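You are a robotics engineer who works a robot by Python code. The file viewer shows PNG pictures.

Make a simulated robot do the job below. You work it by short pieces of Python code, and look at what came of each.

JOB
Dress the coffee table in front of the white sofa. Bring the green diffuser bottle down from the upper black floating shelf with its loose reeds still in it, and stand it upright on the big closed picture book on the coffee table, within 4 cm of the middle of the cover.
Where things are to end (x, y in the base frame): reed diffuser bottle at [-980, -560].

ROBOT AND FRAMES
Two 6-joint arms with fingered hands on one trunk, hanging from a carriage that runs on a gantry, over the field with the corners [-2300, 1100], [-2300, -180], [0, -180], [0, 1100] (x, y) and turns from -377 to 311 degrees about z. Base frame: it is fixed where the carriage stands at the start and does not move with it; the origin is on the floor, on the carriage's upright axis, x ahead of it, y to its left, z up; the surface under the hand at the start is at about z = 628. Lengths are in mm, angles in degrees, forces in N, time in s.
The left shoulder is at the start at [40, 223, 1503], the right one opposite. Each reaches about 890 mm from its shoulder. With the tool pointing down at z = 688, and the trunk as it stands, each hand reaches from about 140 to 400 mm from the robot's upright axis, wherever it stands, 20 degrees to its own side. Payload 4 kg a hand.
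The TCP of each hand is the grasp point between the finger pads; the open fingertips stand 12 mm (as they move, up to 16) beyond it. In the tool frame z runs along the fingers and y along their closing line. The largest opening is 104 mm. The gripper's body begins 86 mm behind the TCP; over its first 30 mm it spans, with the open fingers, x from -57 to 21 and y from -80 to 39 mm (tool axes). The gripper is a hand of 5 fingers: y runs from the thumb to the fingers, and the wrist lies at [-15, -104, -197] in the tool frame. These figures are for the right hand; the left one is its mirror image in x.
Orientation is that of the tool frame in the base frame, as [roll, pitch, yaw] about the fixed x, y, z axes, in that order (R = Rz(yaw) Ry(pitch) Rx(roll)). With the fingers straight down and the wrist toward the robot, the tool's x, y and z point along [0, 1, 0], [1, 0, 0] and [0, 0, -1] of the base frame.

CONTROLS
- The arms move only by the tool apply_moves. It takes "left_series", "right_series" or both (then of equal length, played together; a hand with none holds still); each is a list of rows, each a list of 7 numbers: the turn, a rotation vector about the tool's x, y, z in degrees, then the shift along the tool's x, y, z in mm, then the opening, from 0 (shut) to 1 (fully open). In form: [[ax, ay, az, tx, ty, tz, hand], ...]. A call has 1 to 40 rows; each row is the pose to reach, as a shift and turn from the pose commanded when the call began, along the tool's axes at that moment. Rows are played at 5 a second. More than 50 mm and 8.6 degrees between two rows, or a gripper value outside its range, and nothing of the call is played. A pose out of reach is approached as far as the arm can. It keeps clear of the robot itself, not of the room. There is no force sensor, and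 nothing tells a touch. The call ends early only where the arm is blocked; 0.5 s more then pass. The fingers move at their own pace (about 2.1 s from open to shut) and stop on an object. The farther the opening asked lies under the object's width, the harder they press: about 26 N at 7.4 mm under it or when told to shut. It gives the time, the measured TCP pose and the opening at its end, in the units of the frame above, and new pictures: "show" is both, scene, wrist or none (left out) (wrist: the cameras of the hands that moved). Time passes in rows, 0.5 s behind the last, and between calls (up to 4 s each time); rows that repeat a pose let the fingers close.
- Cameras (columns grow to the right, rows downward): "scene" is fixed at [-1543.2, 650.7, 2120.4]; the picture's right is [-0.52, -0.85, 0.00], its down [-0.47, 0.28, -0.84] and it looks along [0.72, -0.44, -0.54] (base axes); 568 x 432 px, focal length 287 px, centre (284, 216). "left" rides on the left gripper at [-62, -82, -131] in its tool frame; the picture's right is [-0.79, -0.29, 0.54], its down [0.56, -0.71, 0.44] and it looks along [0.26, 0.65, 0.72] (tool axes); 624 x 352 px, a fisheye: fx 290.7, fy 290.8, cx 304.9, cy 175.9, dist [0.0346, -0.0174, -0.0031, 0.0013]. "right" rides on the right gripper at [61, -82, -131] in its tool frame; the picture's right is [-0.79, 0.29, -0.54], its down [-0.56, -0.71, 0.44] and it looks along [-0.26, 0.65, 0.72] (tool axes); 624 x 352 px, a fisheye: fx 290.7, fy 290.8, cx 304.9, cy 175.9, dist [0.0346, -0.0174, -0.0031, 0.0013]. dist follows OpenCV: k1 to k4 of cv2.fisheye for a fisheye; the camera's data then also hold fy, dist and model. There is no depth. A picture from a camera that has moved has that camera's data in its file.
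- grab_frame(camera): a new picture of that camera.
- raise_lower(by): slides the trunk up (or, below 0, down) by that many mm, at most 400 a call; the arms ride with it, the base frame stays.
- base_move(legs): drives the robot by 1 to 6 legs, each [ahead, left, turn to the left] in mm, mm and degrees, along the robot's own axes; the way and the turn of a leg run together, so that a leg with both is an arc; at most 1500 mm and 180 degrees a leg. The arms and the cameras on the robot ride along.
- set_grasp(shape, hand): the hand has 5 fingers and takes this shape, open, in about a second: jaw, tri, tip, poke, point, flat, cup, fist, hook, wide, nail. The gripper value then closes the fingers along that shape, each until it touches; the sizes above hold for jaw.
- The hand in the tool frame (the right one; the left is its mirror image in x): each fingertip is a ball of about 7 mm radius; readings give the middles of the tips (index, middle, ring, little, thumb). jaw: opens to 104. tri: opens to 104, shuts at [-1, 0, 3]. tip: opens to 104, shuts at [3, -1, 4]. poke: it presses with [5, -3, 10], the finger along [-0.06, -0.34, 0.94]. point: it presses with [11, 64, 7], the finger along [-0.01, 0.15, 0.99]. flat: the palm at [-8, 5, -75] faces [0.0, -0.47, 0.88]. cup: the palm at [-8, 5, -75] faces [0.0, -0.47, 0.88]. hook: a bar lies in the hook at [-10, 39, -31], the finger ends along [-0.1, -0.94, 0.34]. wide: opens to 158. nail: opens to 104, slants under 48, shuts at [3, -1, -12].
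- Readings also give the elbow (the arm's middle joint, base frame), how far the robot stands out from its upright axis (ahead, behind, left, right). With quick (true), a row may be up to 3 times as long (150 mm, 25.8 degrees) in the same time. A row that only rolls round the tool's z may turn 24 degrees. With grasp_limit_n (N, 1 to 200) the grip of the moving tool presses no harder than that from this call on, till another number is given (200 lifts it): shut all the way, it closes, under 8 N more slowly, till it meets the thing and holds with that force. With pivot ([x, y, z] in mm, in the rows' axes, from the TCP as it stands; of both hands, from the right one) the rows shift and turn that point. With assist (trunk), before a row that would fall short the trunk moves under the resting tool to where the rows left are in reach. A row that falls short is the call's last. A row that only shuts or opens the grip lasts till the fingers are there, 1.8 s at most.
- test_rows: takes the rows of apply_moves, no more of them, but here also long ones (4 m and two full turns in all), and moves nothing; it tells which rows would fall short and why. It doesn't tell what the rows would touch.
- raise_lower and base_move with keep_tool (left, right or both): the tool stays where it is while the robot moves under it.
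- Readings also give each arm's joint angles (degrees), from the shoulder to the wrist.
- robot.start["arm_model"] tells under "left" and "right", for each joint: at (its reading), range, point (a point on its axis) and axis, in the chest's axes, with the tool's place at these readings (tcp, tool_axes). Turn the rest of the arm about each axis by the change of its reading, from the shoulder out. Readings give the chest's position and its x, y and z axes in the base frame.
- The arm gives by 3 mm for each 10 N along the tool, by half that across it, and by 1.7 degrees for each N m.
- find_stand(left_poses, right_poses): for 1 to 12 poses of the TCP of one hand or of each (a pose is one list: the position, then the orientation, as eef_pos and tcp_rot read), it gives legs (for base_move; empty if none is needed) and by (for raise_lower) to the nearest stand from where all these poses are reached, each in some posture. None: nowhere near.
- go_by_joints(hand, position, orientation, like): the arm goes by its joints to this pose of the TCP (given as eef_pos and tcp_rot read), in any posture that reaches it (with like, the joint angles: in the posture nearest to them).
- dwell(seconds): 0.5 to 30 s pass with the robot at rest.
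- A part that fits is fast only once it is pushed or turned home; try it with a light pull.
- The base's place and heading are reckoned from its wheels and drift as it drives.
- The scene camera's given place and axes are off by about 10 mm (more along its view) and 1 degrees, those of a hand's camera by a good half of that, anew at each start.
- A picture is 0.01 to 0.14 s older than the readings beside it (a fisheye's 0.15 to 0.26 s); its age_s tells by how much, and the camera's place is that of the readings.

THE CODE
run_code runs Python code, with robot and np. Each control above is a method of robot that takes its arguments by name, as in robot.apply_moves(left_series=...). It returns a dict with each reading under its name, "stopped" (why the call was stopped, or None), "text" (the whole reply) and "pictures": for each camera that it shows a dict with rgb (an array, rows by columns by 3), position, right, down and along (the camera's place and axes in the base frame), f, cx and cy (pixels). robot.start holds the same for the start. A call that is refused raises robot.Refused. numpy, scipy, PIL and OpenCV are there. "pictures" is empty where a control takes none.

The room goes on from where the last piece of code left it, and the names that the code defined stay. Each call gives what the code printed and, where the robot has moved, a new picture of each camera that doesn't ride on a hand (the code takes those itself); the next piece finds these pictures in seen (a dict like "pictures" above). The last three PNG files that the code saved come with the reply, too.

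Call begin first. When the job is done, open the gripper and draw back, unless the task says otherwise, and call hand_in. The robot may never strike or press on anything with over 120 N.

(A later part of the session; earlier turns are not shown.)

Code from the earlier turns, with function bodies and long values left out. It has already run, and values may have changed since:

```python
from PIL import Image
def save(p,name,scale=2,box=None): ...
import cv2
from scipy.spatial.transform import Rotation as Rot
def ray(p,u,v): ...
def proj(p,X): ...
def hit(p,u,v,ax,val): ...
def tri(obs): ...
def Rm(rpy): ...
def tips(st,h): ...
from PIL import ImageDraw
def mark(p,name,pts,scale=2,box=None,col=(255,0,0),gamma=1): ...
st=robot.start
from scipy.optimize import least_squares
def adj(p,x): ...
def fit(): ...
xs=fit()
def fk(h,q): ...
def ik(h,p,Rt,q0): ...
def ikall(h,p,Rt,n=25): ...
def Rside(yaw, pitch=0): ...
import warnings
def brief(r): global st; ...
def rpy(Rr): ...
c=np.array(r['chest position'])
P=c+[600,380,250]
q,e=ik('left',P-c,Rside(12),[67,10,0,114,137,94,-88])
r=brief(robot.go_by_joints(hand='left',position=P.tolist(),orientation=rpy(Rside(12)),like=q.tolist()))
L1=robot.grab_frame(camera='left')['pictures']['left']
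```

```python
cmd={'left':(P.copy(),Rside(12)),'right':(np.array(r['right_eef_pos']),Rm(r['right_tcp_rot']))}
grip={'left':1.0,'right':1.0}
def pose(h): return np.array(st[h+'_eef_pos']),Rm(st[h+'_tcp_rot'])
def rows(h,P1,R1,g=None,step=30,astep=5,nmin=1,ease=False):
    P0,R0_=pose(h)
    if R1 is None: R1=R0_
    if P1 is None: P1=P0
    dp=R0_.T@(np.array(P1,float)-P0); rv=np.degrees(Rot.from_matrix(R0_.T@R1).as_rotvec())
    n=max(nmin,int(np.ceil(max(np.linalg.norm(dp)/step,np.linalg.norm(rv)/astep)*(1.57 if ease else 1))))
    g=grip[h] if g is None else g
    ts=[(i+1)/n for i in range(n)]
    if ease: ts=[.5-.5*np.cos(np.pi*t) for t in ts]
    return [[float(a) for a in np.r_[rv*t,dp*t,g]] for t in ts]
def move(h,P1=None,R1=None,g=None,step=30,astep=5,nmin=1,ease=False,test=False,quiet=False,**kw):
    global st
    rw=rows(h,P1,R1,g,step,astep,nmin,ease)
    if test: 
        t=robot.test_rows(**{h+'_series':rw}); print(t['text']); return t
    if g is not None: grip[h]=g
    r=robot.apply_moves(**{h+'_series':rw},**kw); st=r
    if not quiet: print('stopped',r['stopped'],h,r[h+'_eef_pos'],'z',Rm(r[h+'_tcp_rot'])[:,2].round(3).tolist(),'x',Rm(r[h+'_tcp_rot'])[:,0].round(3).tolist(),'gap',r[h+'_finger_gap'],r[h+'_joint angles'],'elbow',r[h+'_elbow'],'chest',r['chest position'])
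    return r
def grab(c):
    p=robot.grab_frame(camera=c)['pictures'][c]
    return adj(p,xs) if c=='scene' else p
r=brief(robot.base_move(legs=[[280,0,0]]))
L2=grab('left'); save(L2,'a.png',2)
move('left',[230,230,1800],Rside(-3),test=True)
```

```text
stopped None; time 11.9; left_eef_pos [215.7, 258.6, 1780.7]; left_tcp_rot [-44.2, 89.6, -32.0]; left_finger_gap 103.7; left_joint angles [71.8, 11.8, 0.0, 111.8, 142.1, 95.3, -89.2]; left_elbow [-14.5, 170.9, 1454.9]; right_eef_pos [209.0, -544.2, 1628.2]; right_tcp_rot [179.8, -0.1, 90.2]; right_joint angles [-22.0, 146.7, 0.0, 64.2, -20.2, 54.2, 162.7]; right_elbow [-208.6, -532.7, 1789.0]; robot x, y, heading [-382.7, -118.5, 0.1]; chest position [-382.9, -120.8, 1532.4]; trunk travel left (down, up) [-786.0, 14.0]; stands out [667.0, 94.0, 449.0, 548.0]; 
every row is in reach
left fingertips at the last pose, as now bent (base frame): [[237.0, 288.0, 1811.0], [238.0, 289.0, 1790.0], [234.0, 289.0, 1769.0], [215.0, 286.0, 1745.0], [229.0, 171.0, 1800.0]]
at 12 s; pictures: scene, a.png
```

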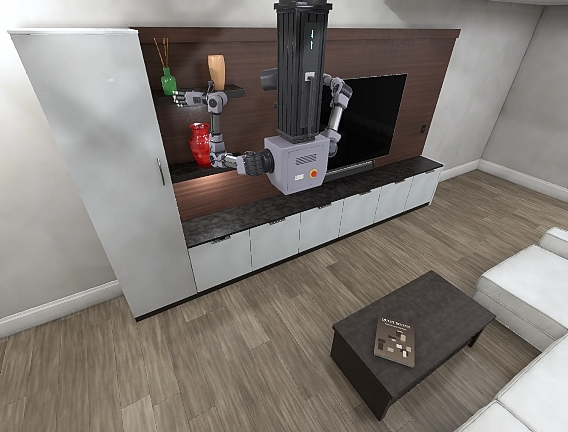

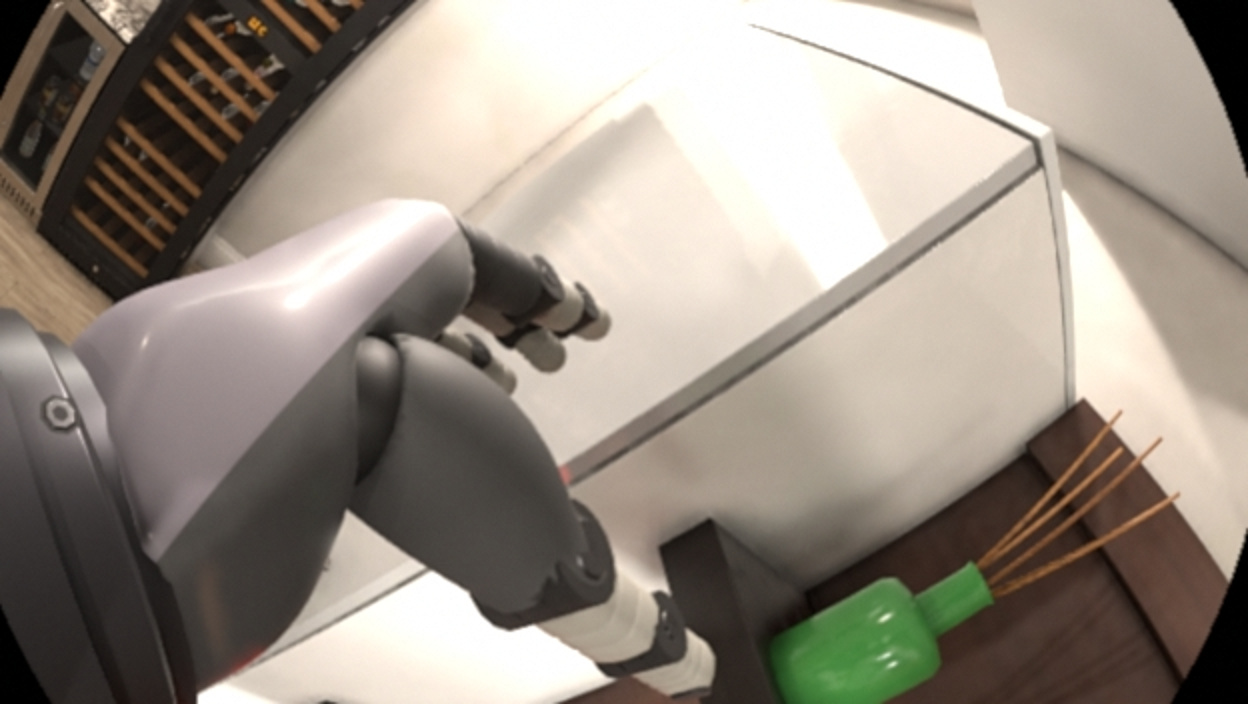

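```python
t=move('left',[300,170,1830],Rside(0),test=True)
if 'every row' in t['text']:
    move('left',[300,170,1830],Rside(0)); robot.dwell(seconds=0.5)
    L3=grab('left'); save(L3,'a.png',2)
    save(L3,'b.png',4,(312,120,624,352))
    save(L2,'c.png',4,(312,120,624,352))
```

```text
every row is in reach
left fingertips at the last pose, as now bent (base frame): [[304.0, 228.0, 1841.0], [305.0, 229.0, 1820.0], [300.0, 229.0, 1799.0], [282.0, 225.0, 1775.0], [302.0, 111.0, 1829.0]]
stopped None left [301.0, 169.0, 1829.8] z [1.0, -0.0, 0.002] x [0.002, 0.005, -1.0] gap 103.7 [81.9, 1.8, 0.0, 91.6, 144.7, 84.6, -86.1] elbow [2.7, 114.1, 1513.8] chest [-382.4, -120.9, 1533.2]
at 14 s; pictures: scene, a.png, b.png, c.png
```

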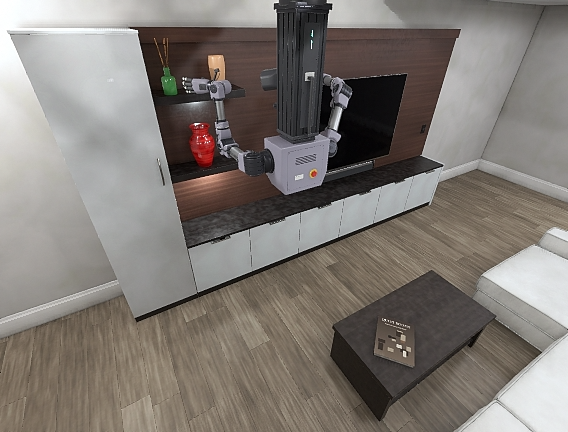

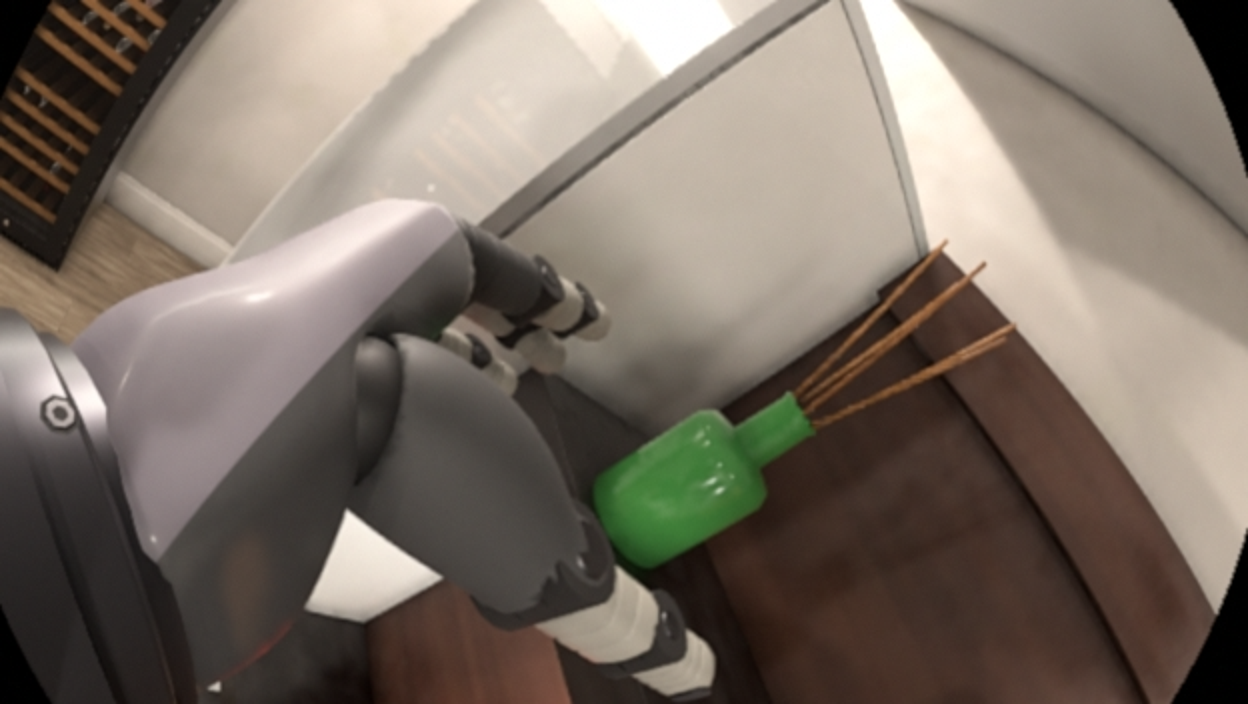

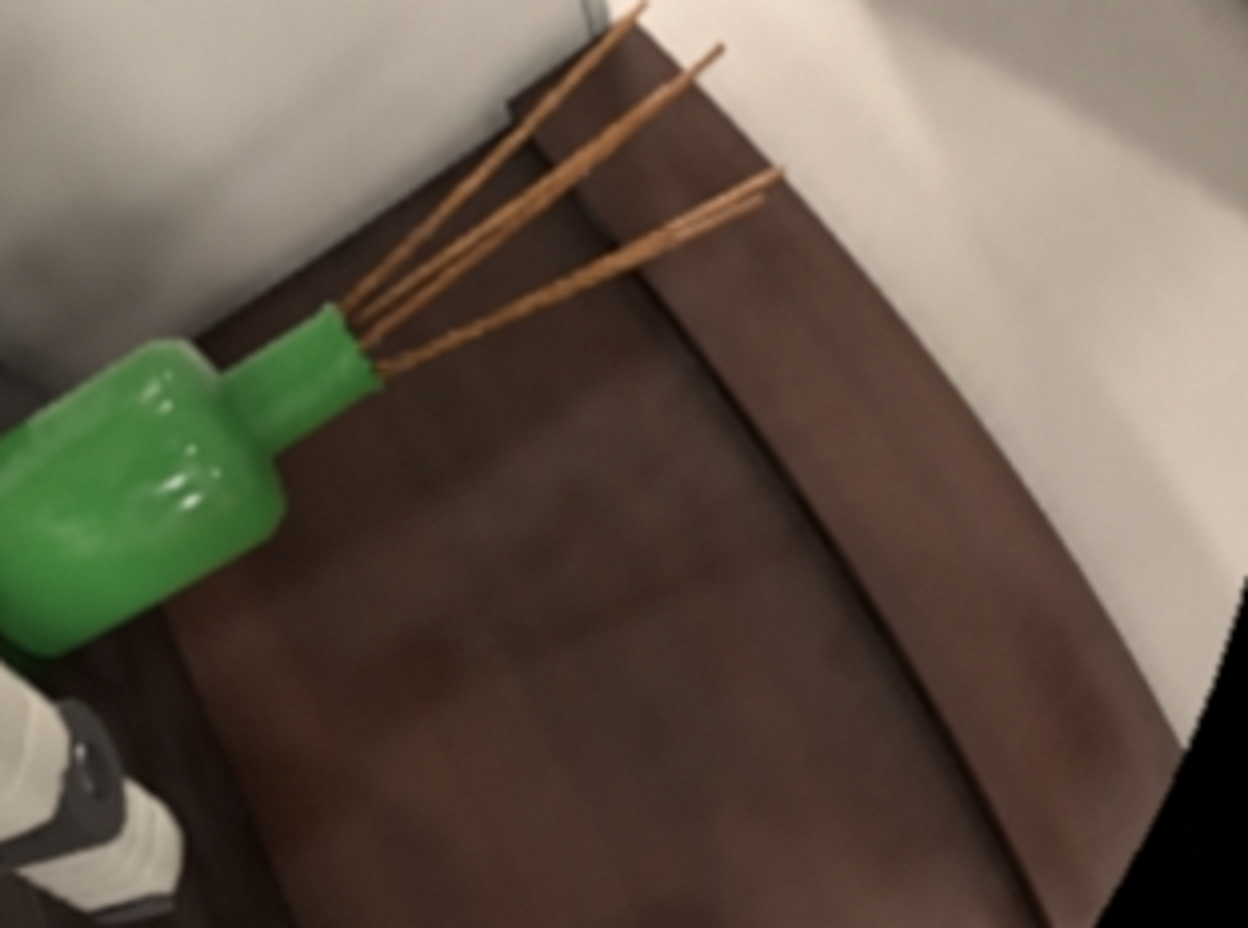

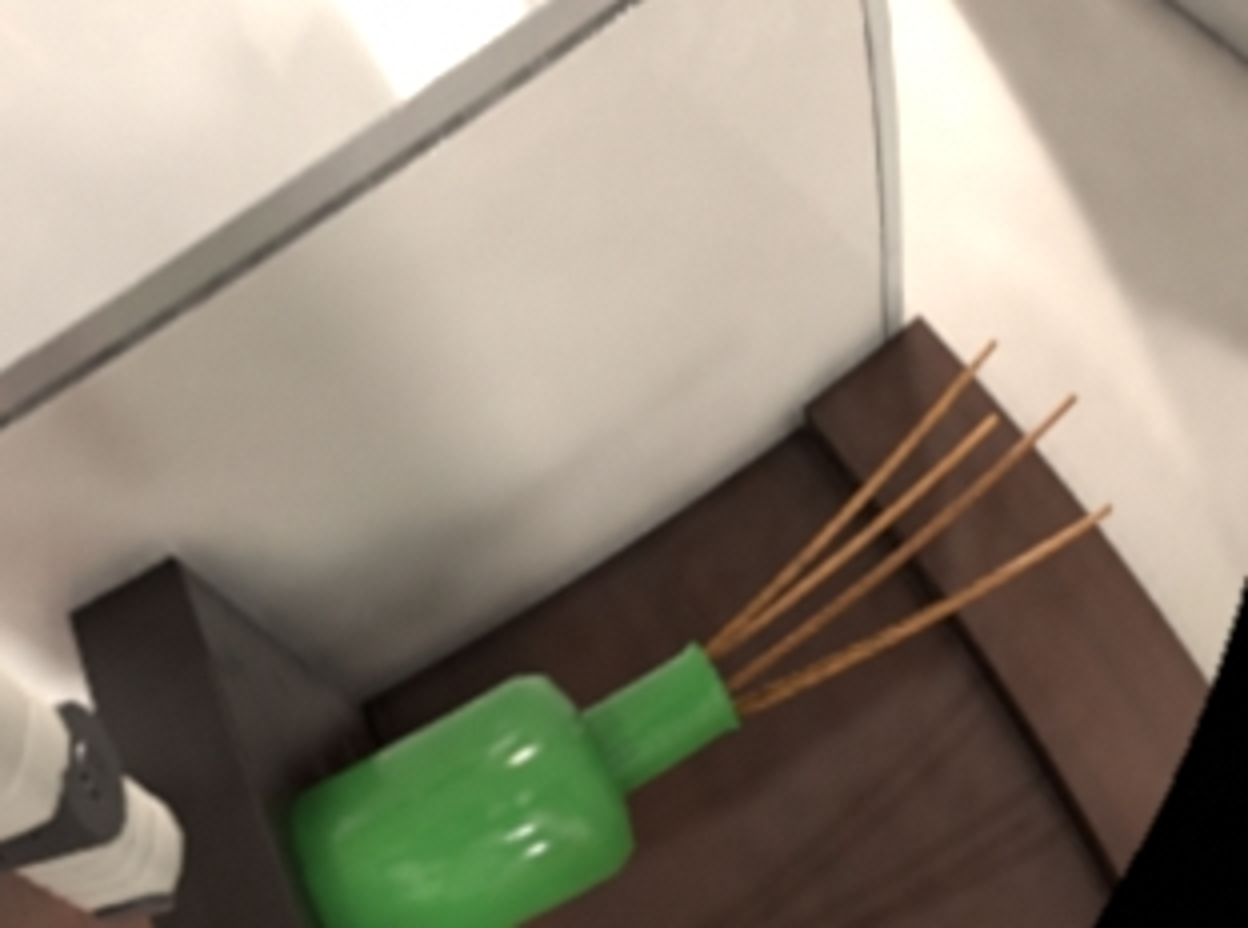

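```python
def q4(u,v): return (312+u/4-.5,120+v/4-.5)
print('neck top',tri([(L2,*q4(718.5,683.5)),(L3,*q4(357.5,344.5)),(L1,500,323)]))
print('neck top',tri([(L2,*q4(718.5,683.5)),(L3,*q4(357.5,344.5))]))
print('shelf front top-left',tri([(L2,*q4(174,557)),(L1,411,303)]), hit(L2,*q4(174,557),1,403),hit(L2,*q4(72,611),1,403),hit(L2,*q4(365,708),1,403))
print('trim',tri([(L2,*q4(804,410)),(L3,*q4(506,104))]))
def gmask(p):
    a=p['rgb'].astype(float); m=((a[...,1]-a[...,0]>14)&(a[...,1]-a[...,2]>14)).astype(np.uint8)
    n,lab,stt,_=cv2.connectedComponentsWithStats(m); k=1+np.argmax(stt[1:,4]); m=(lab==k).astype(np.uint8)
    cs,_=cv2.findContours(m,cv2.RETR_EXTERNAL,cv2.CHAIN_APPROX_NONE); return max(cs,key=len)[:,0,:]
def profile(p,c):
    # for each outline pixel: height and signed distance where the ray passes the upright axis at c
    out=[]
    for u,v in gmask(p):
        o,d=ray(p,u,v); dh=d[:2]; t=((c-o[:2])@dh)/(dh@dh); X=o+t*d
        out.append((np.cross(dh/np.linalg.norm(dh),X[:2]-c),X[2]))
    return np.array(out)
c0=tri([(L2,*q4(718.5,683.5)),(L3,*q4(357.5,344.5))])[0][:2]
im=Image.new('RGB',(800,1000),'white'); d=ImageDraw.Draw(im)
for z in range(1660,1900,20): d.line([0,(1900-z)*4,800,(1900-z)*4],fill=(220,220,220)); d.text((2,(1900-z)*4),str(z),fill='black')
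for x in range(-60,61,10): d.line([400+4*x,0,400+4*x,1000],fill=(220,220,220)); d.text((400+4*x,2),str(x),fill='black')
for p,col in((L1,'green'),(L2,'red'),(L3,'blue')):
    for a,z in profile(p,c0): d.ellipse([400+4*a-1,(1900-z)*4-1,400+4*a+1,(1900-z)*4+1],fill=col)
im.save('a.png')
```

```text
neck top (array([ 543.2,  273.3, 1874.4]), [0.9, 0.2, 0.8])
neck top (array([ 543.2,  273.4, 1874.8]), [0.5, 0.5])
shelf front top-left (array([ 485.9,  411. , 1716. ]), [1.1, 1.1]) [ 473.5  403.  1721.1] [ 471.5  403.  1673.7] [ 692.9  403.  1721.4]
trim (array([ 683.2,  407.8, 1998.9]), [0.4, 0.4])
at 14 s; pictures: a.png
```

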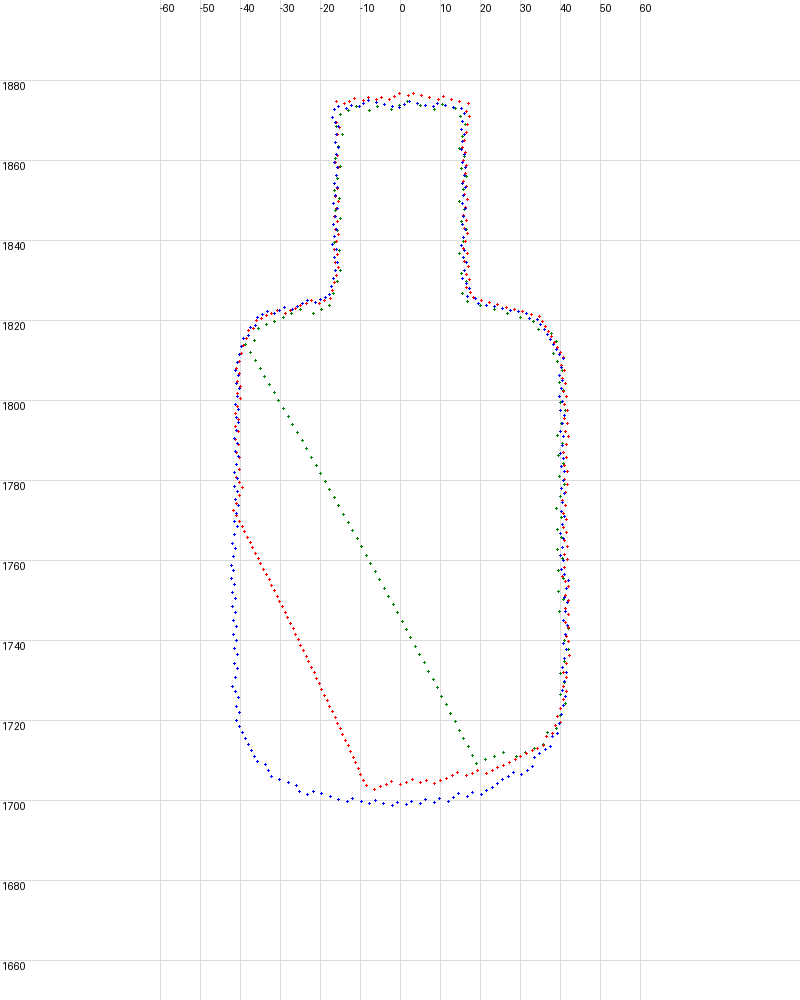

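```python
B=np.array([543.2,273.4]); 
Pr,Rr_=pose('right')
t=move('right',Pr+[-170,30,-40],None,test=True)
if 'every row' in t['text']: move('right',Pr+[-170,30,-40],None)
yaw=10; Rg=Rside(yaw); zt=Rg[:,2]
G=np.r_[B,1789]+8*zt
print(G,G-130*zt)
for cx in(-200,-150,-100):
  for Pq in (G-130*zt,G,G+[0,0,30],G+[-200,-30,30]):
    q,e=ik('left',Pq-[cx,-121,1533],Rg,st['left_joint angles']); print(cx,Pq,q,round(e,1),(fk('left',q)[2][[3,5]]+[cx,-121,1533]).round().tolist())
```

```text
right hand would fall short: row 3, 4, 5, 6 (row 3: joint 6 at its end (1 is at the shoulder); short by 17.0 mm and 0.0 degrees; another posture of the arm reaches the last pose; with assist the robot looks for a place from which the rows are in reach)
right fingertips at the last pose, as now bent (base frame): [[96.0, -504.0, 1586.0], [97.0, -525.0, 1585.0], [98.0, -546.0, 1589.0], [94.0, -570.0, 1607.0], [-21.0, -515.0, 1587.0]]
[ 551.1  274.8 1789. ] [ 423.1  252.2 1789. ]
-200 [ 423.1  252.2 1789. ] [ 73.7  11.3   0.  106.7 143.9  92.5 -87.9] 0.0 [[172.0, 169.0, 1468.0], [247.0, 115.0, 1774.0]]
-200 [ 551.1  274.8 1789. ] [ 82.8   9.6   0.   73.4 140.3  72.1 -74.2] 0.0 [[180.0, 159.0, 1520.0], [375.0, 138.0, 1774.0]]
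-200 [ 551.1  274.8 1819. ] [ 87.8   9.1   0.   68.5 139.7  71.7 -74.7] 0.0 [[181.0, 156.0, 1550.0], [375.0, 138.0, 1804.0]]
-200 [ 351.1  244.8 1819. ] [ 77.7  12.    0.  116.8 143.6 103.5 -96.6] 0.0 [[175.0, 173.0, 1491.0], [175.0, 108.0, 1804.0]]
-150 [ 423.1  252.2 1789. ] [ 72.8  13.8   0.  116.5 145.7 100.3 -92.1] 0.0 [[218.0, 184.0, 1463.0], [247.0, 115.0, 1774.0]]
-150 [ 551.1  274.8 1789. ] [ 78.   11.6   0.   87.8 143.8  80.1 -79.9] 0.0 [[226.0, 171.0, 1493.0], [375.0, 138.0, 1774.0]]
-150 [ 551.1  274.8 1819. ] [ 82.8  11.    0.   83.6 143.3  80.  -80.9] 0.0 [[229.0, 168.0, 1521.0], [375.0, 138.0, 1804.0]]
-150 [ 351.1  244.8 1819. ] [  78.8   14.4    0.   125.1  144.3  111.6 -101.5] 0.0 [[223.0, 187.0, 1498.0], [175.0, 108.0, 1804.0]]
-100 [ 423.1  252.2 1789. ] [ 73.2  16.9   0.  125.2 147.4 108.8 -96. ] 0.0 [[264.0, 202.0, 1467.0], [247.0, 115.0, 1774.0]]
-100 [ 551.1  274.8 1789. ] [ 75.   14.1   0.   99.7 146.7  87.9 -84.3] 0.0 [[270.0, 186.0, 1476.0], [375.0, 138.0, 1774.0]]
-100 [ 551.1  274.8 1819. ] [ 79.8  13.2   0.   95.8 146.   87.8 -85.7] 0.0 [[275.0, 180.0, 1503.0], [375.0, 138.0, 1804.0]]
-100 [ 351.1  244.8 1819. ] [  79.6   12.     0.   132.3  138.2  115.  -109. ] 15.8 [[277.0, 173.0, 1502.0], [187.0, 96.0, 1800.0]]
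at 14 s; pictures: scene
```

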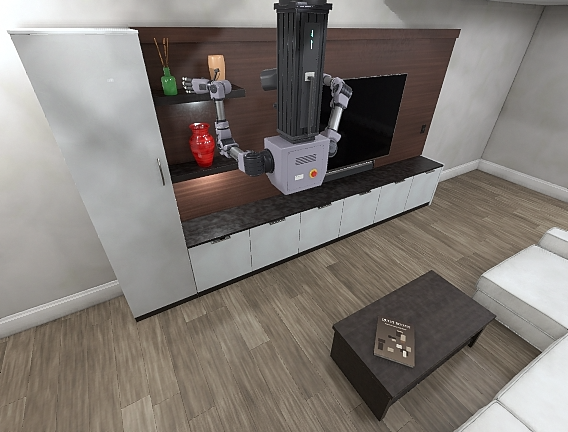

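```python
move('left',G-130*zt+[-205,0,0],Rg)
r=brief(robot.base_move(legs=[[195,0,0]]))
move('left',G-130*zt,Rg); st=robot.dwell(seconds=0.5)
L4=grab('left'); 
ring=lambda c,rad,z:[[c[0]+rad*np.cos(a),c[1]+rad*np.sin(a),z] for a in np.linspace(0,2*np.pi,24,endpoint=False)]
mark(L4,'a.png',ring(B,41,1810)+ring(B,16.5,1874)+ring(B,41,1722))
def fitb(views,c):
    def f(x):
        out=[]
        for p in views:
            pr=profile(p,x)
            a=pr[(pr[:,1]>1835)&(pr[:,1]<1865)]; 
            out.append((np.median(a[a[:,0]>0,0])+np.median(a[a[:,0]<0,0]))/2)
        return out
    r=least_squares(f,c,diff_step=1e-3); return r.x,r.fun
print(fitb([L2,L3,L4],B)); 
pr=profile(L4,B); print([ (z,pr[abs(pr[:,1]-z)<2][:,0].min().round(1),pr[abs(pr[:,1]-z)<2][:,0].max().round(1)) for z in (1780,1800,1840,1860)],pr[:,1].max())
```

```text
stopped None left [218.2, 253.0, 1787.8] z [0.985, 0.172, -0.004] x [-0.002, -0.008, -1.0] gap 103.7 [73.2, 12.4, 0.0, 111.2, 144.9, 96.3, -89.6] elbow [-15.2, 175.6, 1462.5] chest [-382.4, -121.0, 1533.2]
stopped None; time 17.1; left_eef_pos [411.1, 253.7, 1788.3]; left_tcp_rot [-115.4, 89.5, -105.4]; left_finger_gap 103.7; left_joint angles [73.2, 12.2, 0.0, 111.1, 144.7, 96.3, -89.6]; left_elbow [180.0, 180.6, 1461.2]; right_eef_pos [403.9, -544.0, 1629.6]; right_tcp_rot [179.8, -0.1, 90.2]; right_joint angles [-22.0, 146.7, 0.0, 64.2, -20.2, 54.2, 162.7]; right_elbow [-11.5, -530.3, 1791.3]; robot x, y, heading [-190.4, -122.3, -0.1]; chest position [-189.5, -118.8, 1532.7]; trunk travel left (down, up) [-786.0, 14.0]; stands out [667.0, 94.0, 445.0, 548.0]; 
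stopped None left [423.6, 252.8, 1787.8] z [0.985, 0.172, 0.002] x [0.002, -0.0, -1.0] gap 103.7 [73.4, 11.4, 0.0, 108.8, 144.0, 93.9, -88.8] elbow [180.0, 173.7, 1463.6] chest [-188.3, -120.3, 1533.3]
(array([544. , 273.9]), array([ 0. , -0.2,  0.2]))
[(1780, np.float64(-40.8), np.float64(41.9)), (1800, np.float64(-41.1), np.float64(41.9)), (1840, np.float64(-16.4), np.float64(16.8)), (1860, np.float64(-16.2), np.float64(16.5))] 1877.9602861834423
at 18 s; pictures: scene, a.png
```

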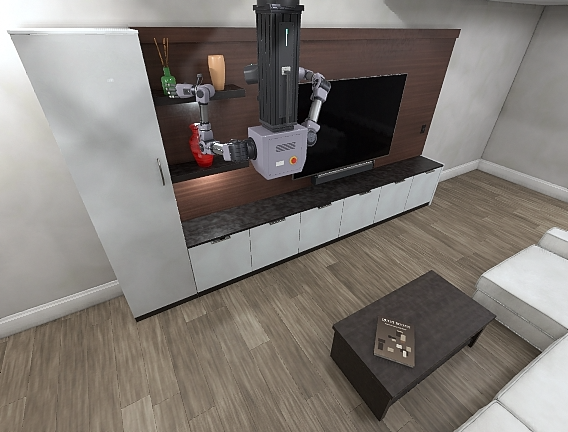

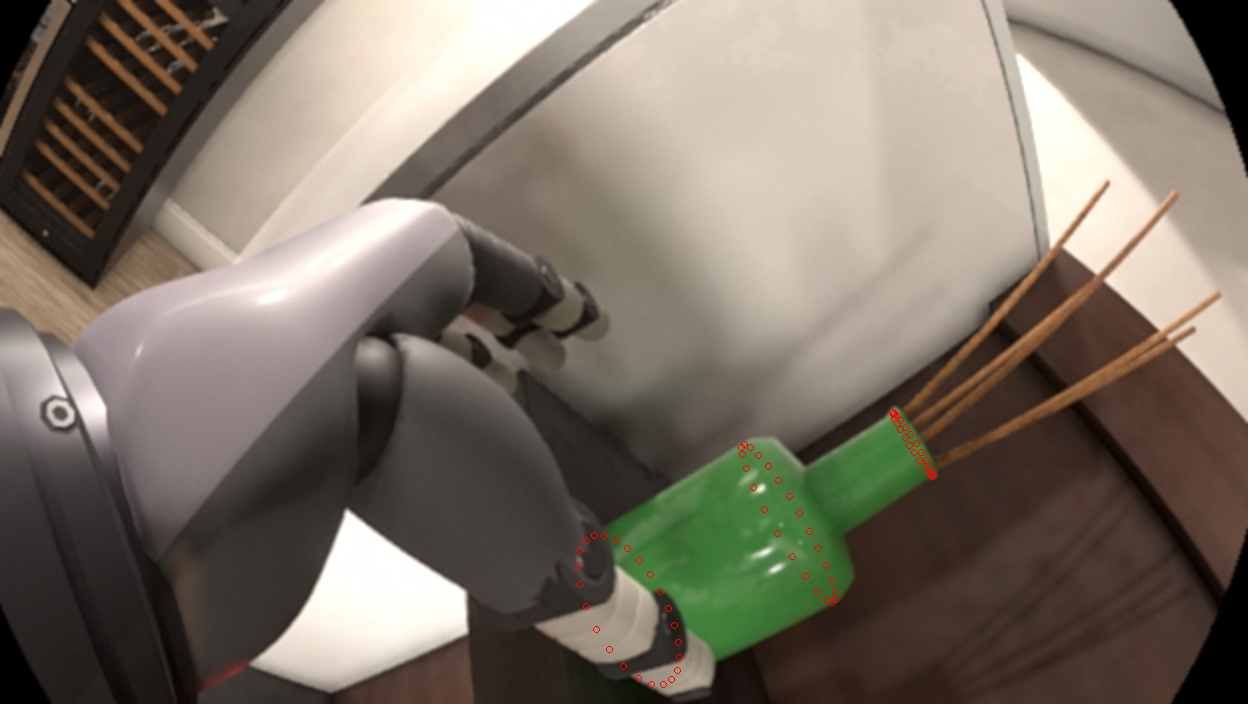

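```python
B=np.array([543.8,273.8]); G=np.r_[B,1790]+8*zt
move('left',G-55*zt,Rg,step=15); st=robot.dwell(seconds=0.5)
L5=grab('left'); mark(L5,'a.png',ring(B,41,1810)+ring(B,16.5,1874)+list(tips(st,'left')))
print(fitb([L2,L3,L4,L5],B)); print(tips(st,'left'))
S=grab('scene'); save(S,'b.png',8,(140,25,250,125))
```

```text
stopped None left [499.0, 264.8, 1791.8] z [0.985, 0.172, 0.002] x [0.002, -0.0, -1.0] gap 103.7 [77.3, 10.3, 0.0, 91.4, 142.8, 82.4, -81.5] elbow [191.1, 167.8, 1488.7] chest [-188.3, -120.3, 1533.3]
(array([544.4, 274. ]), array([-0. , -0.2,  0.2, -0.1]))
[[ 492.6  322.2 1802.3]
 [ 493.6  323.5 1781.9]
 [ 489.3  323.4 1761.2]
 [ 471.4  315.2 1736.6]
 [ 511.3  207.4 1791.3]]
at 20 s; pictures: scene, a.png, b.png
```

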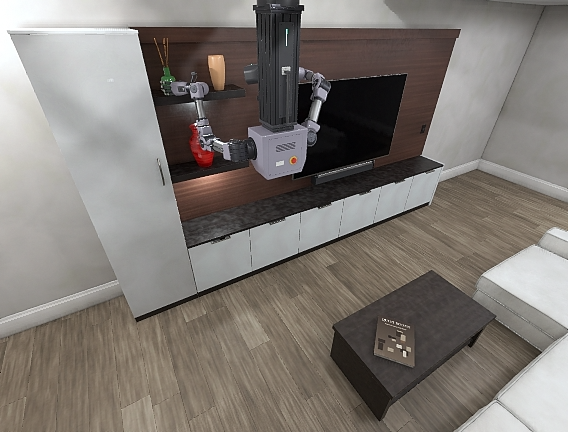

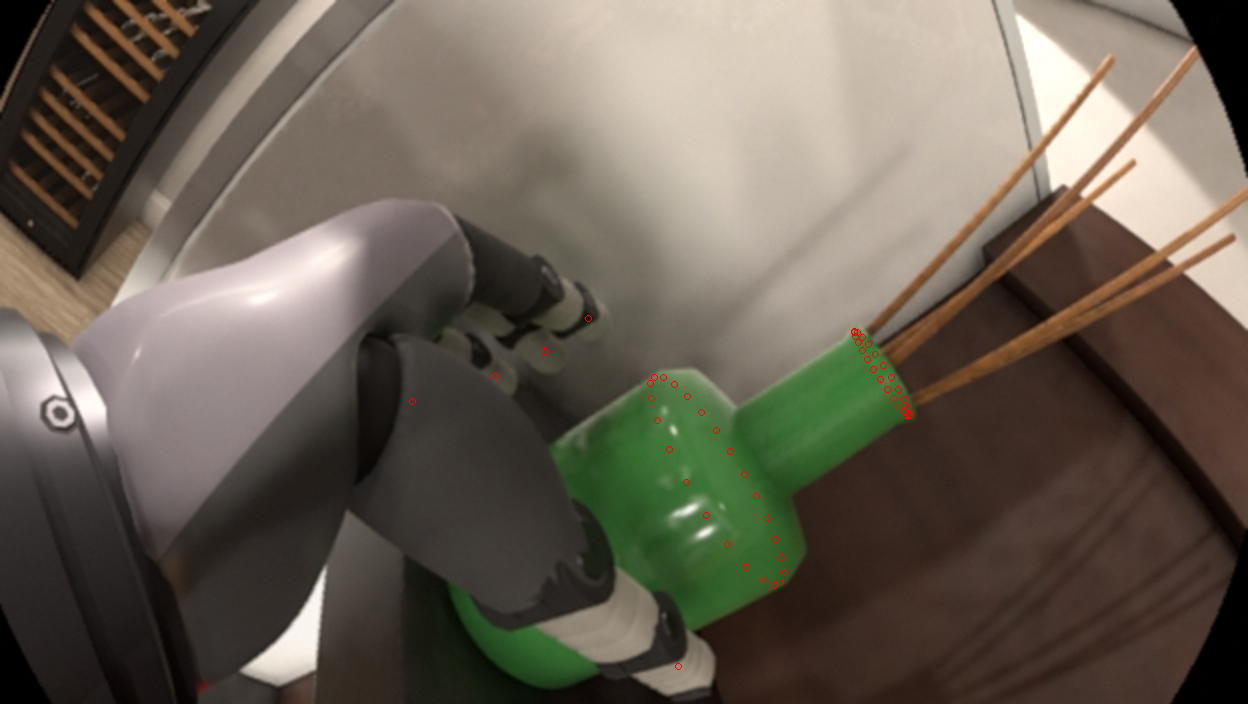

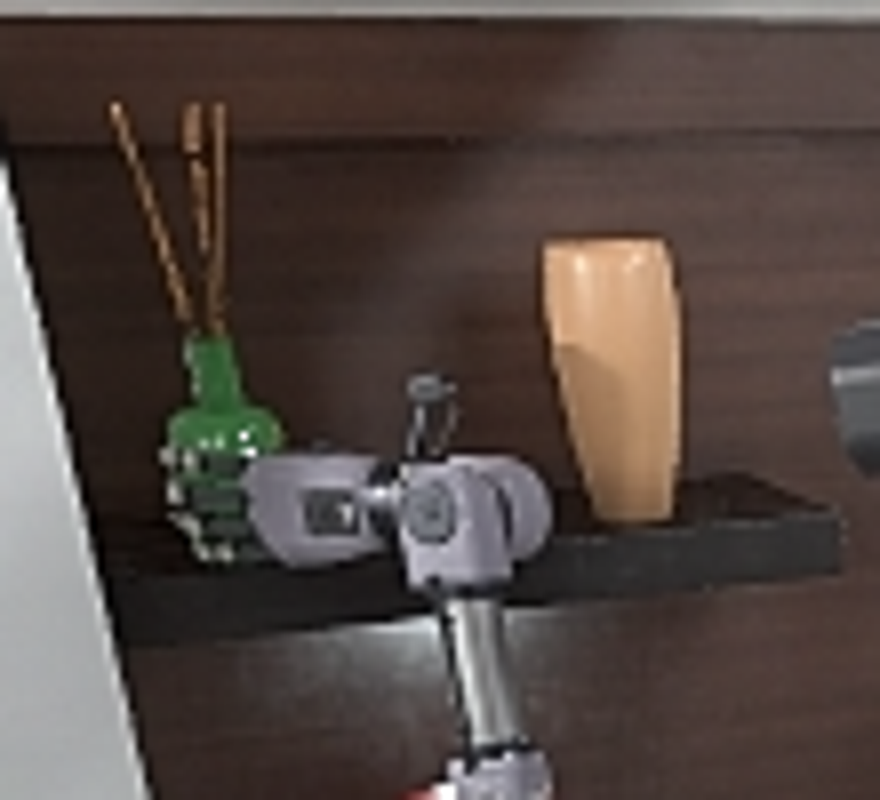

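```python
B=np.array([544.3,274.0]); G=np.r_[B,1789]+8*zt
move('left',G,Rg,step=10); st=robot.dwell(seconds=0.5)
L6=grab('left'); mark(L6,'a.png',ring(B,41,1810)+ring(B,16.5,1874)+list(tips(st,'left')))
Pl,Rl=pose('left'); print('bottle in tool',Rl.T@(np.r_[B,1789]-Pl),st['left_fingertips'])
```

```text
stopped None left [549.9, 275.7, 1787.1] z [0.985, 0.172, 0.002] x [0.002, -0.0, -1.0] gap 104.0 [81.2, 9.8, 0.0, 77.4, 141.1, 74.0, -75.5] elbow [189.0, 165.3, 1510.0] chest [-188.2, -120.3, 1533.3]
bottle in tool [-2.2 -0.5 -5.8] [[-10.4, 57.4, 3.3], [10.0, 58.5, 4.5], [30.7, 59.1, 0.2], [55.2, 54.2, -18.9], [-0.3, -59.1, 1.4]]
at 23 s; pictures: scene, a.png
```

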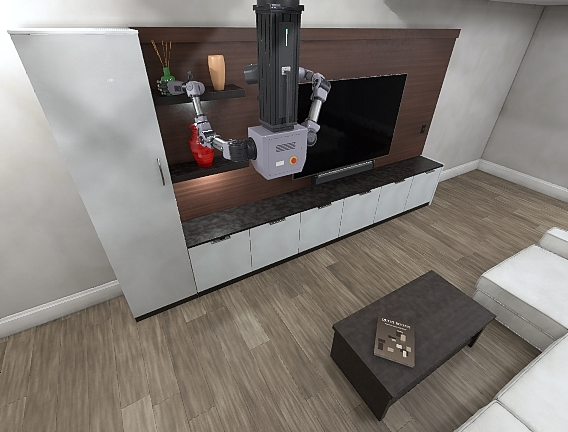

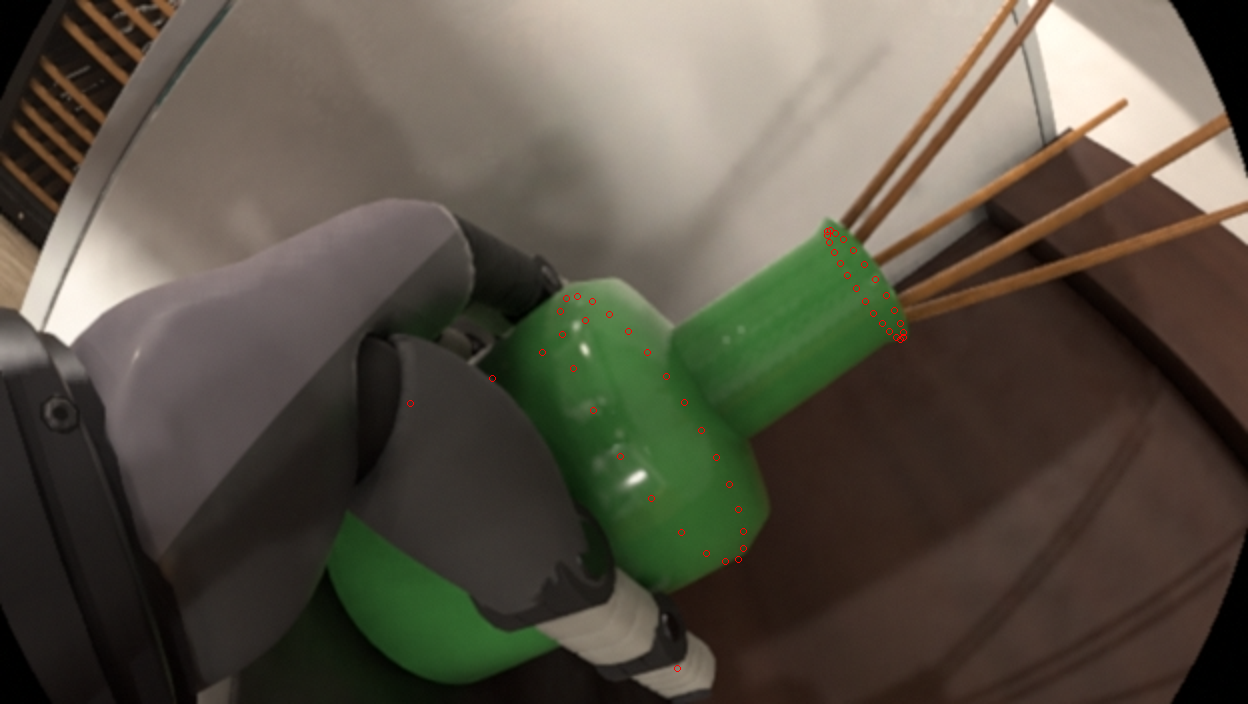

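```python
def rep(p,c,zs):
    pr=profile(p,c); o=[]
    for z in zs:
        a=pr[abs(pr[:,1]-z)<1.5][:,0]
        if len(a): o.append((z,float(a.min().round(1)),float(a.max().round(1))))
    print(o,pr[:,1].max().round(1), 'cam dist',np.linalg.norm(p['position'][:2]-c).round(1))
for p in (L4,L5,L6): rep(p,B,(1770,1790,1800,1808,1835,1845,1855,1865))
L6b=grab('left'); rep(L6b,B,(1770,1790,1800,1808,1835,1845,1855,1865))
mark(L6b,'a.png',[],3,(120,80,480,352),gamma=0.6)
```

```text
[(1770, -41.1, 42.0), (1790, -41.1, 41.5), (1800, -40.9, 41.8), (1808, -40.9, 42.0), (1835, -16.6, 17.1), (1845, -16.3, 16.9), (1855, -16.3, 16.5), (1865, -15.9, 16.3)] 1878.1 cam dist 266.4
[(1770, -23.6, 41.0), (1790, -41.5, 39.6), (1800, -41.6, 41.3), (1808, -41.8, 41.4), (1835, -16.7, 16.8), (1845, -16.7, 16.5), (1855, -16.5, 16.1), (1865, -16.2, 15.8)] 1878.1 cam dist 196.3
[(1790, -39.1, 41.8), (1800, -40.1, 43.7), (1808, -40.0, 43.4), (1835, -15.1, 18.4), (1845, -15.0, 18.1), (1855, -14.9, 17.8), (1865, -14.7, 17.5)] 1879.3 cam dist 149.8
[(1790, -39.1, 41.8), (1800, -40.2, 43.7), (1808, -40.2, 43.4), (1835, -15.3, 18.4), (1845, -15.0, 18.2), (1855, -14.9, 17.8), (1865, -14.7, 17.5)] 1879.4 cam dist 149.8
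at 23 s; pictures: a.png
```

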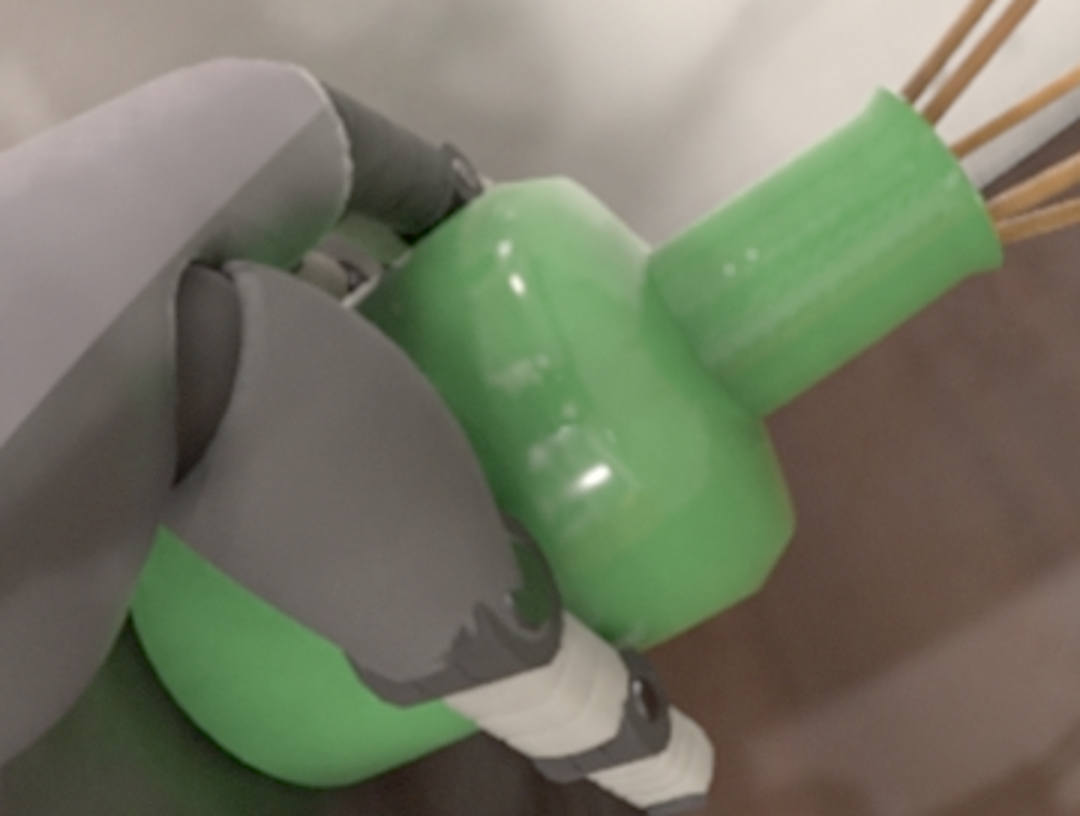

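```python
r=robot.apply_moves(left_series=[[0,0,0,0,0,0,g] for g in (0.95,0.9,0.86,0.82,0.78,0.74,0.70,0.6,0.5,0.5)]); grip['left']=0.5
st=r; print(r['stopped'],r['left_finger_gap'],r['left_fingertips'],r['left_eef_pos'],Rm(r['left_tcp_rot']).round(3).tolist())
L7=grab('left'); rep(L7,B,(1770,1790,1800,1808,1835,1845,1855,1865))
mark(L7,'a.png',ring(B,41,1810)+ring(B,16.5,1874)+list(tips(st,'left')),gamma=0.7)
```

```text
None 88.4 [[-9.9, 52.7, 4.9], [10.4, 45.1, 4.1], [30.1, 51.0, -0.1], [54.2, 50.1, -16.1], [0.7, -46.7, 4.2]] [550.1, 275.9, 1787.2] [[-0.005, -0.175, 0.984], [-0.003, 0.985, 0.175], [-1.0, -0.002, -0.005]]
[(1790, -36.2, 41.9), (1800, -37.4, 44.4), (1808, -37.7, 44.1), (1835, -13.4, 19.6), (1845, -13.3, 19.0), (1855, -13.1, 18.8), (1865, -13.1, 18.3)] 1878.0 cam dist 148.2
at 25 s; pictures: scene, a.png
```

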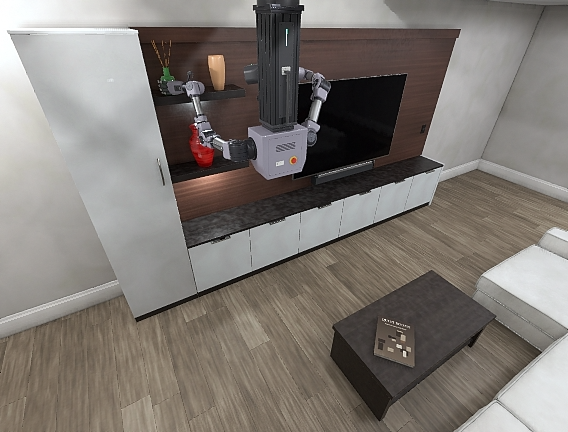

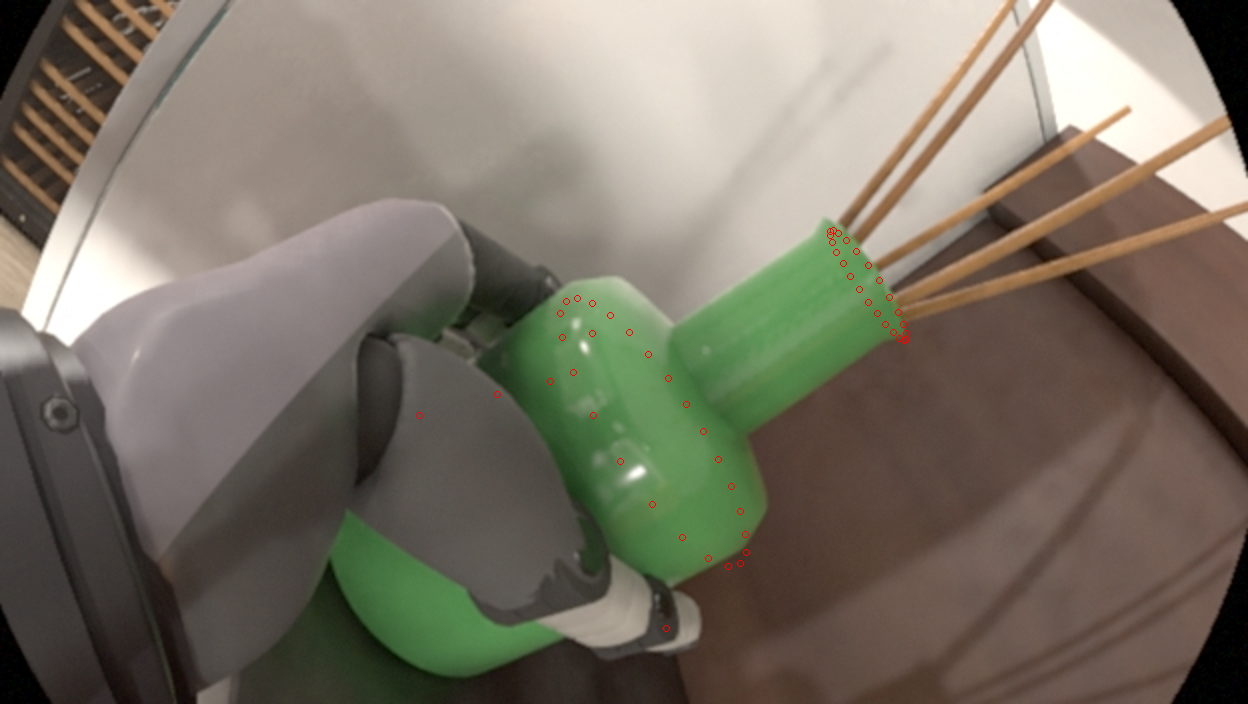

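```python
Pg,Rg2=pose('left'); print(Pg)
Hb=Pg[2]-1716   # TCP above the shelf at the grasp
move('left',Pg+[0,0,20],None,step=4); st=robot.dwell(seconds=1)
L8=grab('left'); rep(L8,B,(1790,1810,1820,1828,1855,1865,1875,1885))
print(st['left_finger_gap'],st['left_fingertips'])
def overlay(p,ref,name,gamma=0.7):
    im=Image.fromarray((255*(p['rgb']/255.)**gamma).astype(np.uint8)).resize((1248,704),Image.BICUBIC); d=ImageDraw.Draw(im)
    for u,v in gmask(ref)[::3]: d.point((2*u+1,2*v+1),fill='red'); d.point((2*u,2*v+1),fill='red')
    im.save(name)
overlay(L8,L7,'a.png')
```

```text
[ 550.1  275.9 1787.2]
stopped None left [552.4, 276.8, 1809.4] z [0.984, 0.175, -0.003] x [-0.004, 0.006, -1.0] gap 88.3 [84.8, 9.5, 0.0, 73.8, 140.7, 73.8, -76.4] elbow [191.6, 158.2, 1532.8] chest [-188.4, -120.4, 1533.2]
[(1810, -36.9, 41.1), (1820, -38.8, 43.3), (1828, -38.9, 42.7), (1855, -14.8, 17.8), (1865, -15.0, 17.3), (1875, -14.9, 16.9), (1885, -14.9, 16.5)] 1898.3 cam dist 149.1
88.4 [[-9.9, 52.7, 4.9], [10.4, 45.1, 4.1], [30.1, 51.0, -0.1], [53.5, 48.6, -15.3], [-2.6, -47.5, 4.4]]
at 28 s; pictures: scene, a.png
```

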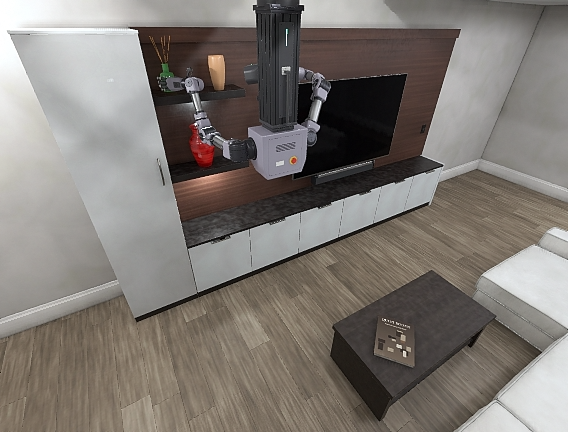

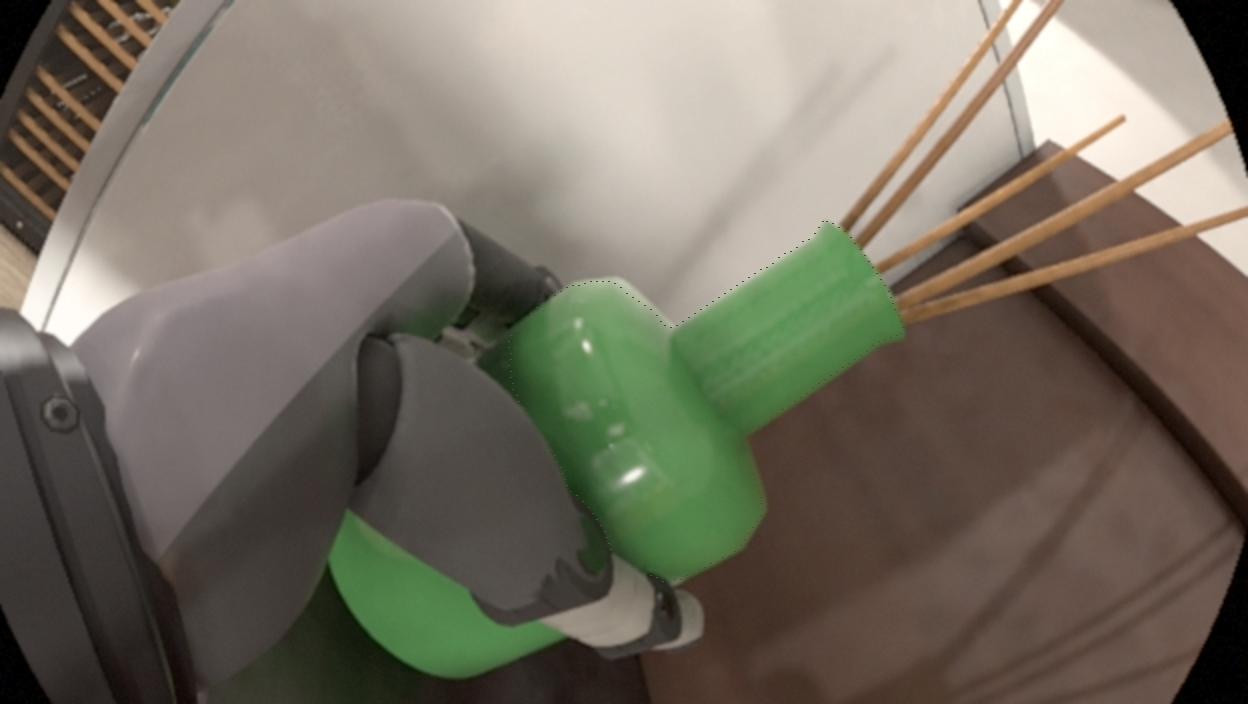

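```python
move('left',[395,250,1812],Rg,step=14,ease=True)
L9=grab('left'); overlay(L9,L7,'b.png')
r=brief(robot.base_move(legs=[[-350,0,0]]))
L10=grab('left'); overlay(L10,L7,'a.png'); print(st['left_fingertips'])
```

```text
stopped None left [392.6, 250.4, 1810.5] z [0.985, 0.174, -0.003] x [-0.003, -0.002, -1.0] gap 88.3 [76.5, 11.3, 0.0, 112.0, 143.6, 98.9, -93.1] elbow [186.2, 172.8, 1482.2] chest [-188.4, -120.4, 1533.2]
stopped None; time 34.8; left_eef_pos [45.0, 249.8, 1809.7]; left_tcp_rot [-149.9, 89.8, -139.6]; left_finger_gap 88.6; left_joint angles [76.5, 11.3, 0.0, 112.0, 143.6, 98.9, -93.1]; left_elbow [-162.3, 169.6, 1481.6]; right_eef_pos [58.4, -542.2, 1629.6]; right_tcp_rot [179.9, -0.1, 90.4]; right_joint angles [-22.0, 146.7, 0.0, 64.2, -20.2, 54.2, 162.8]; right_elbow [-357.0, -534.5, 1789.1]; robot x, y, heading [-534.9, -118.8, 0.5]; chest position [-535.6, -121.2, 1532.3]; trunk travel left (down, up) [-786.0, 14.0]; stands out [667.0, 94.0, 432.0, 548.0]; 
[[-9.4, 52.6, 4.9], [10.4, 45.1, 4.1], [30.1, 51.0, -0.1], [54.9, 50.4, -16.4], [1.2, -48.4, 3.9]]
at 35 s; pictures: scene, b.png, a.png
```

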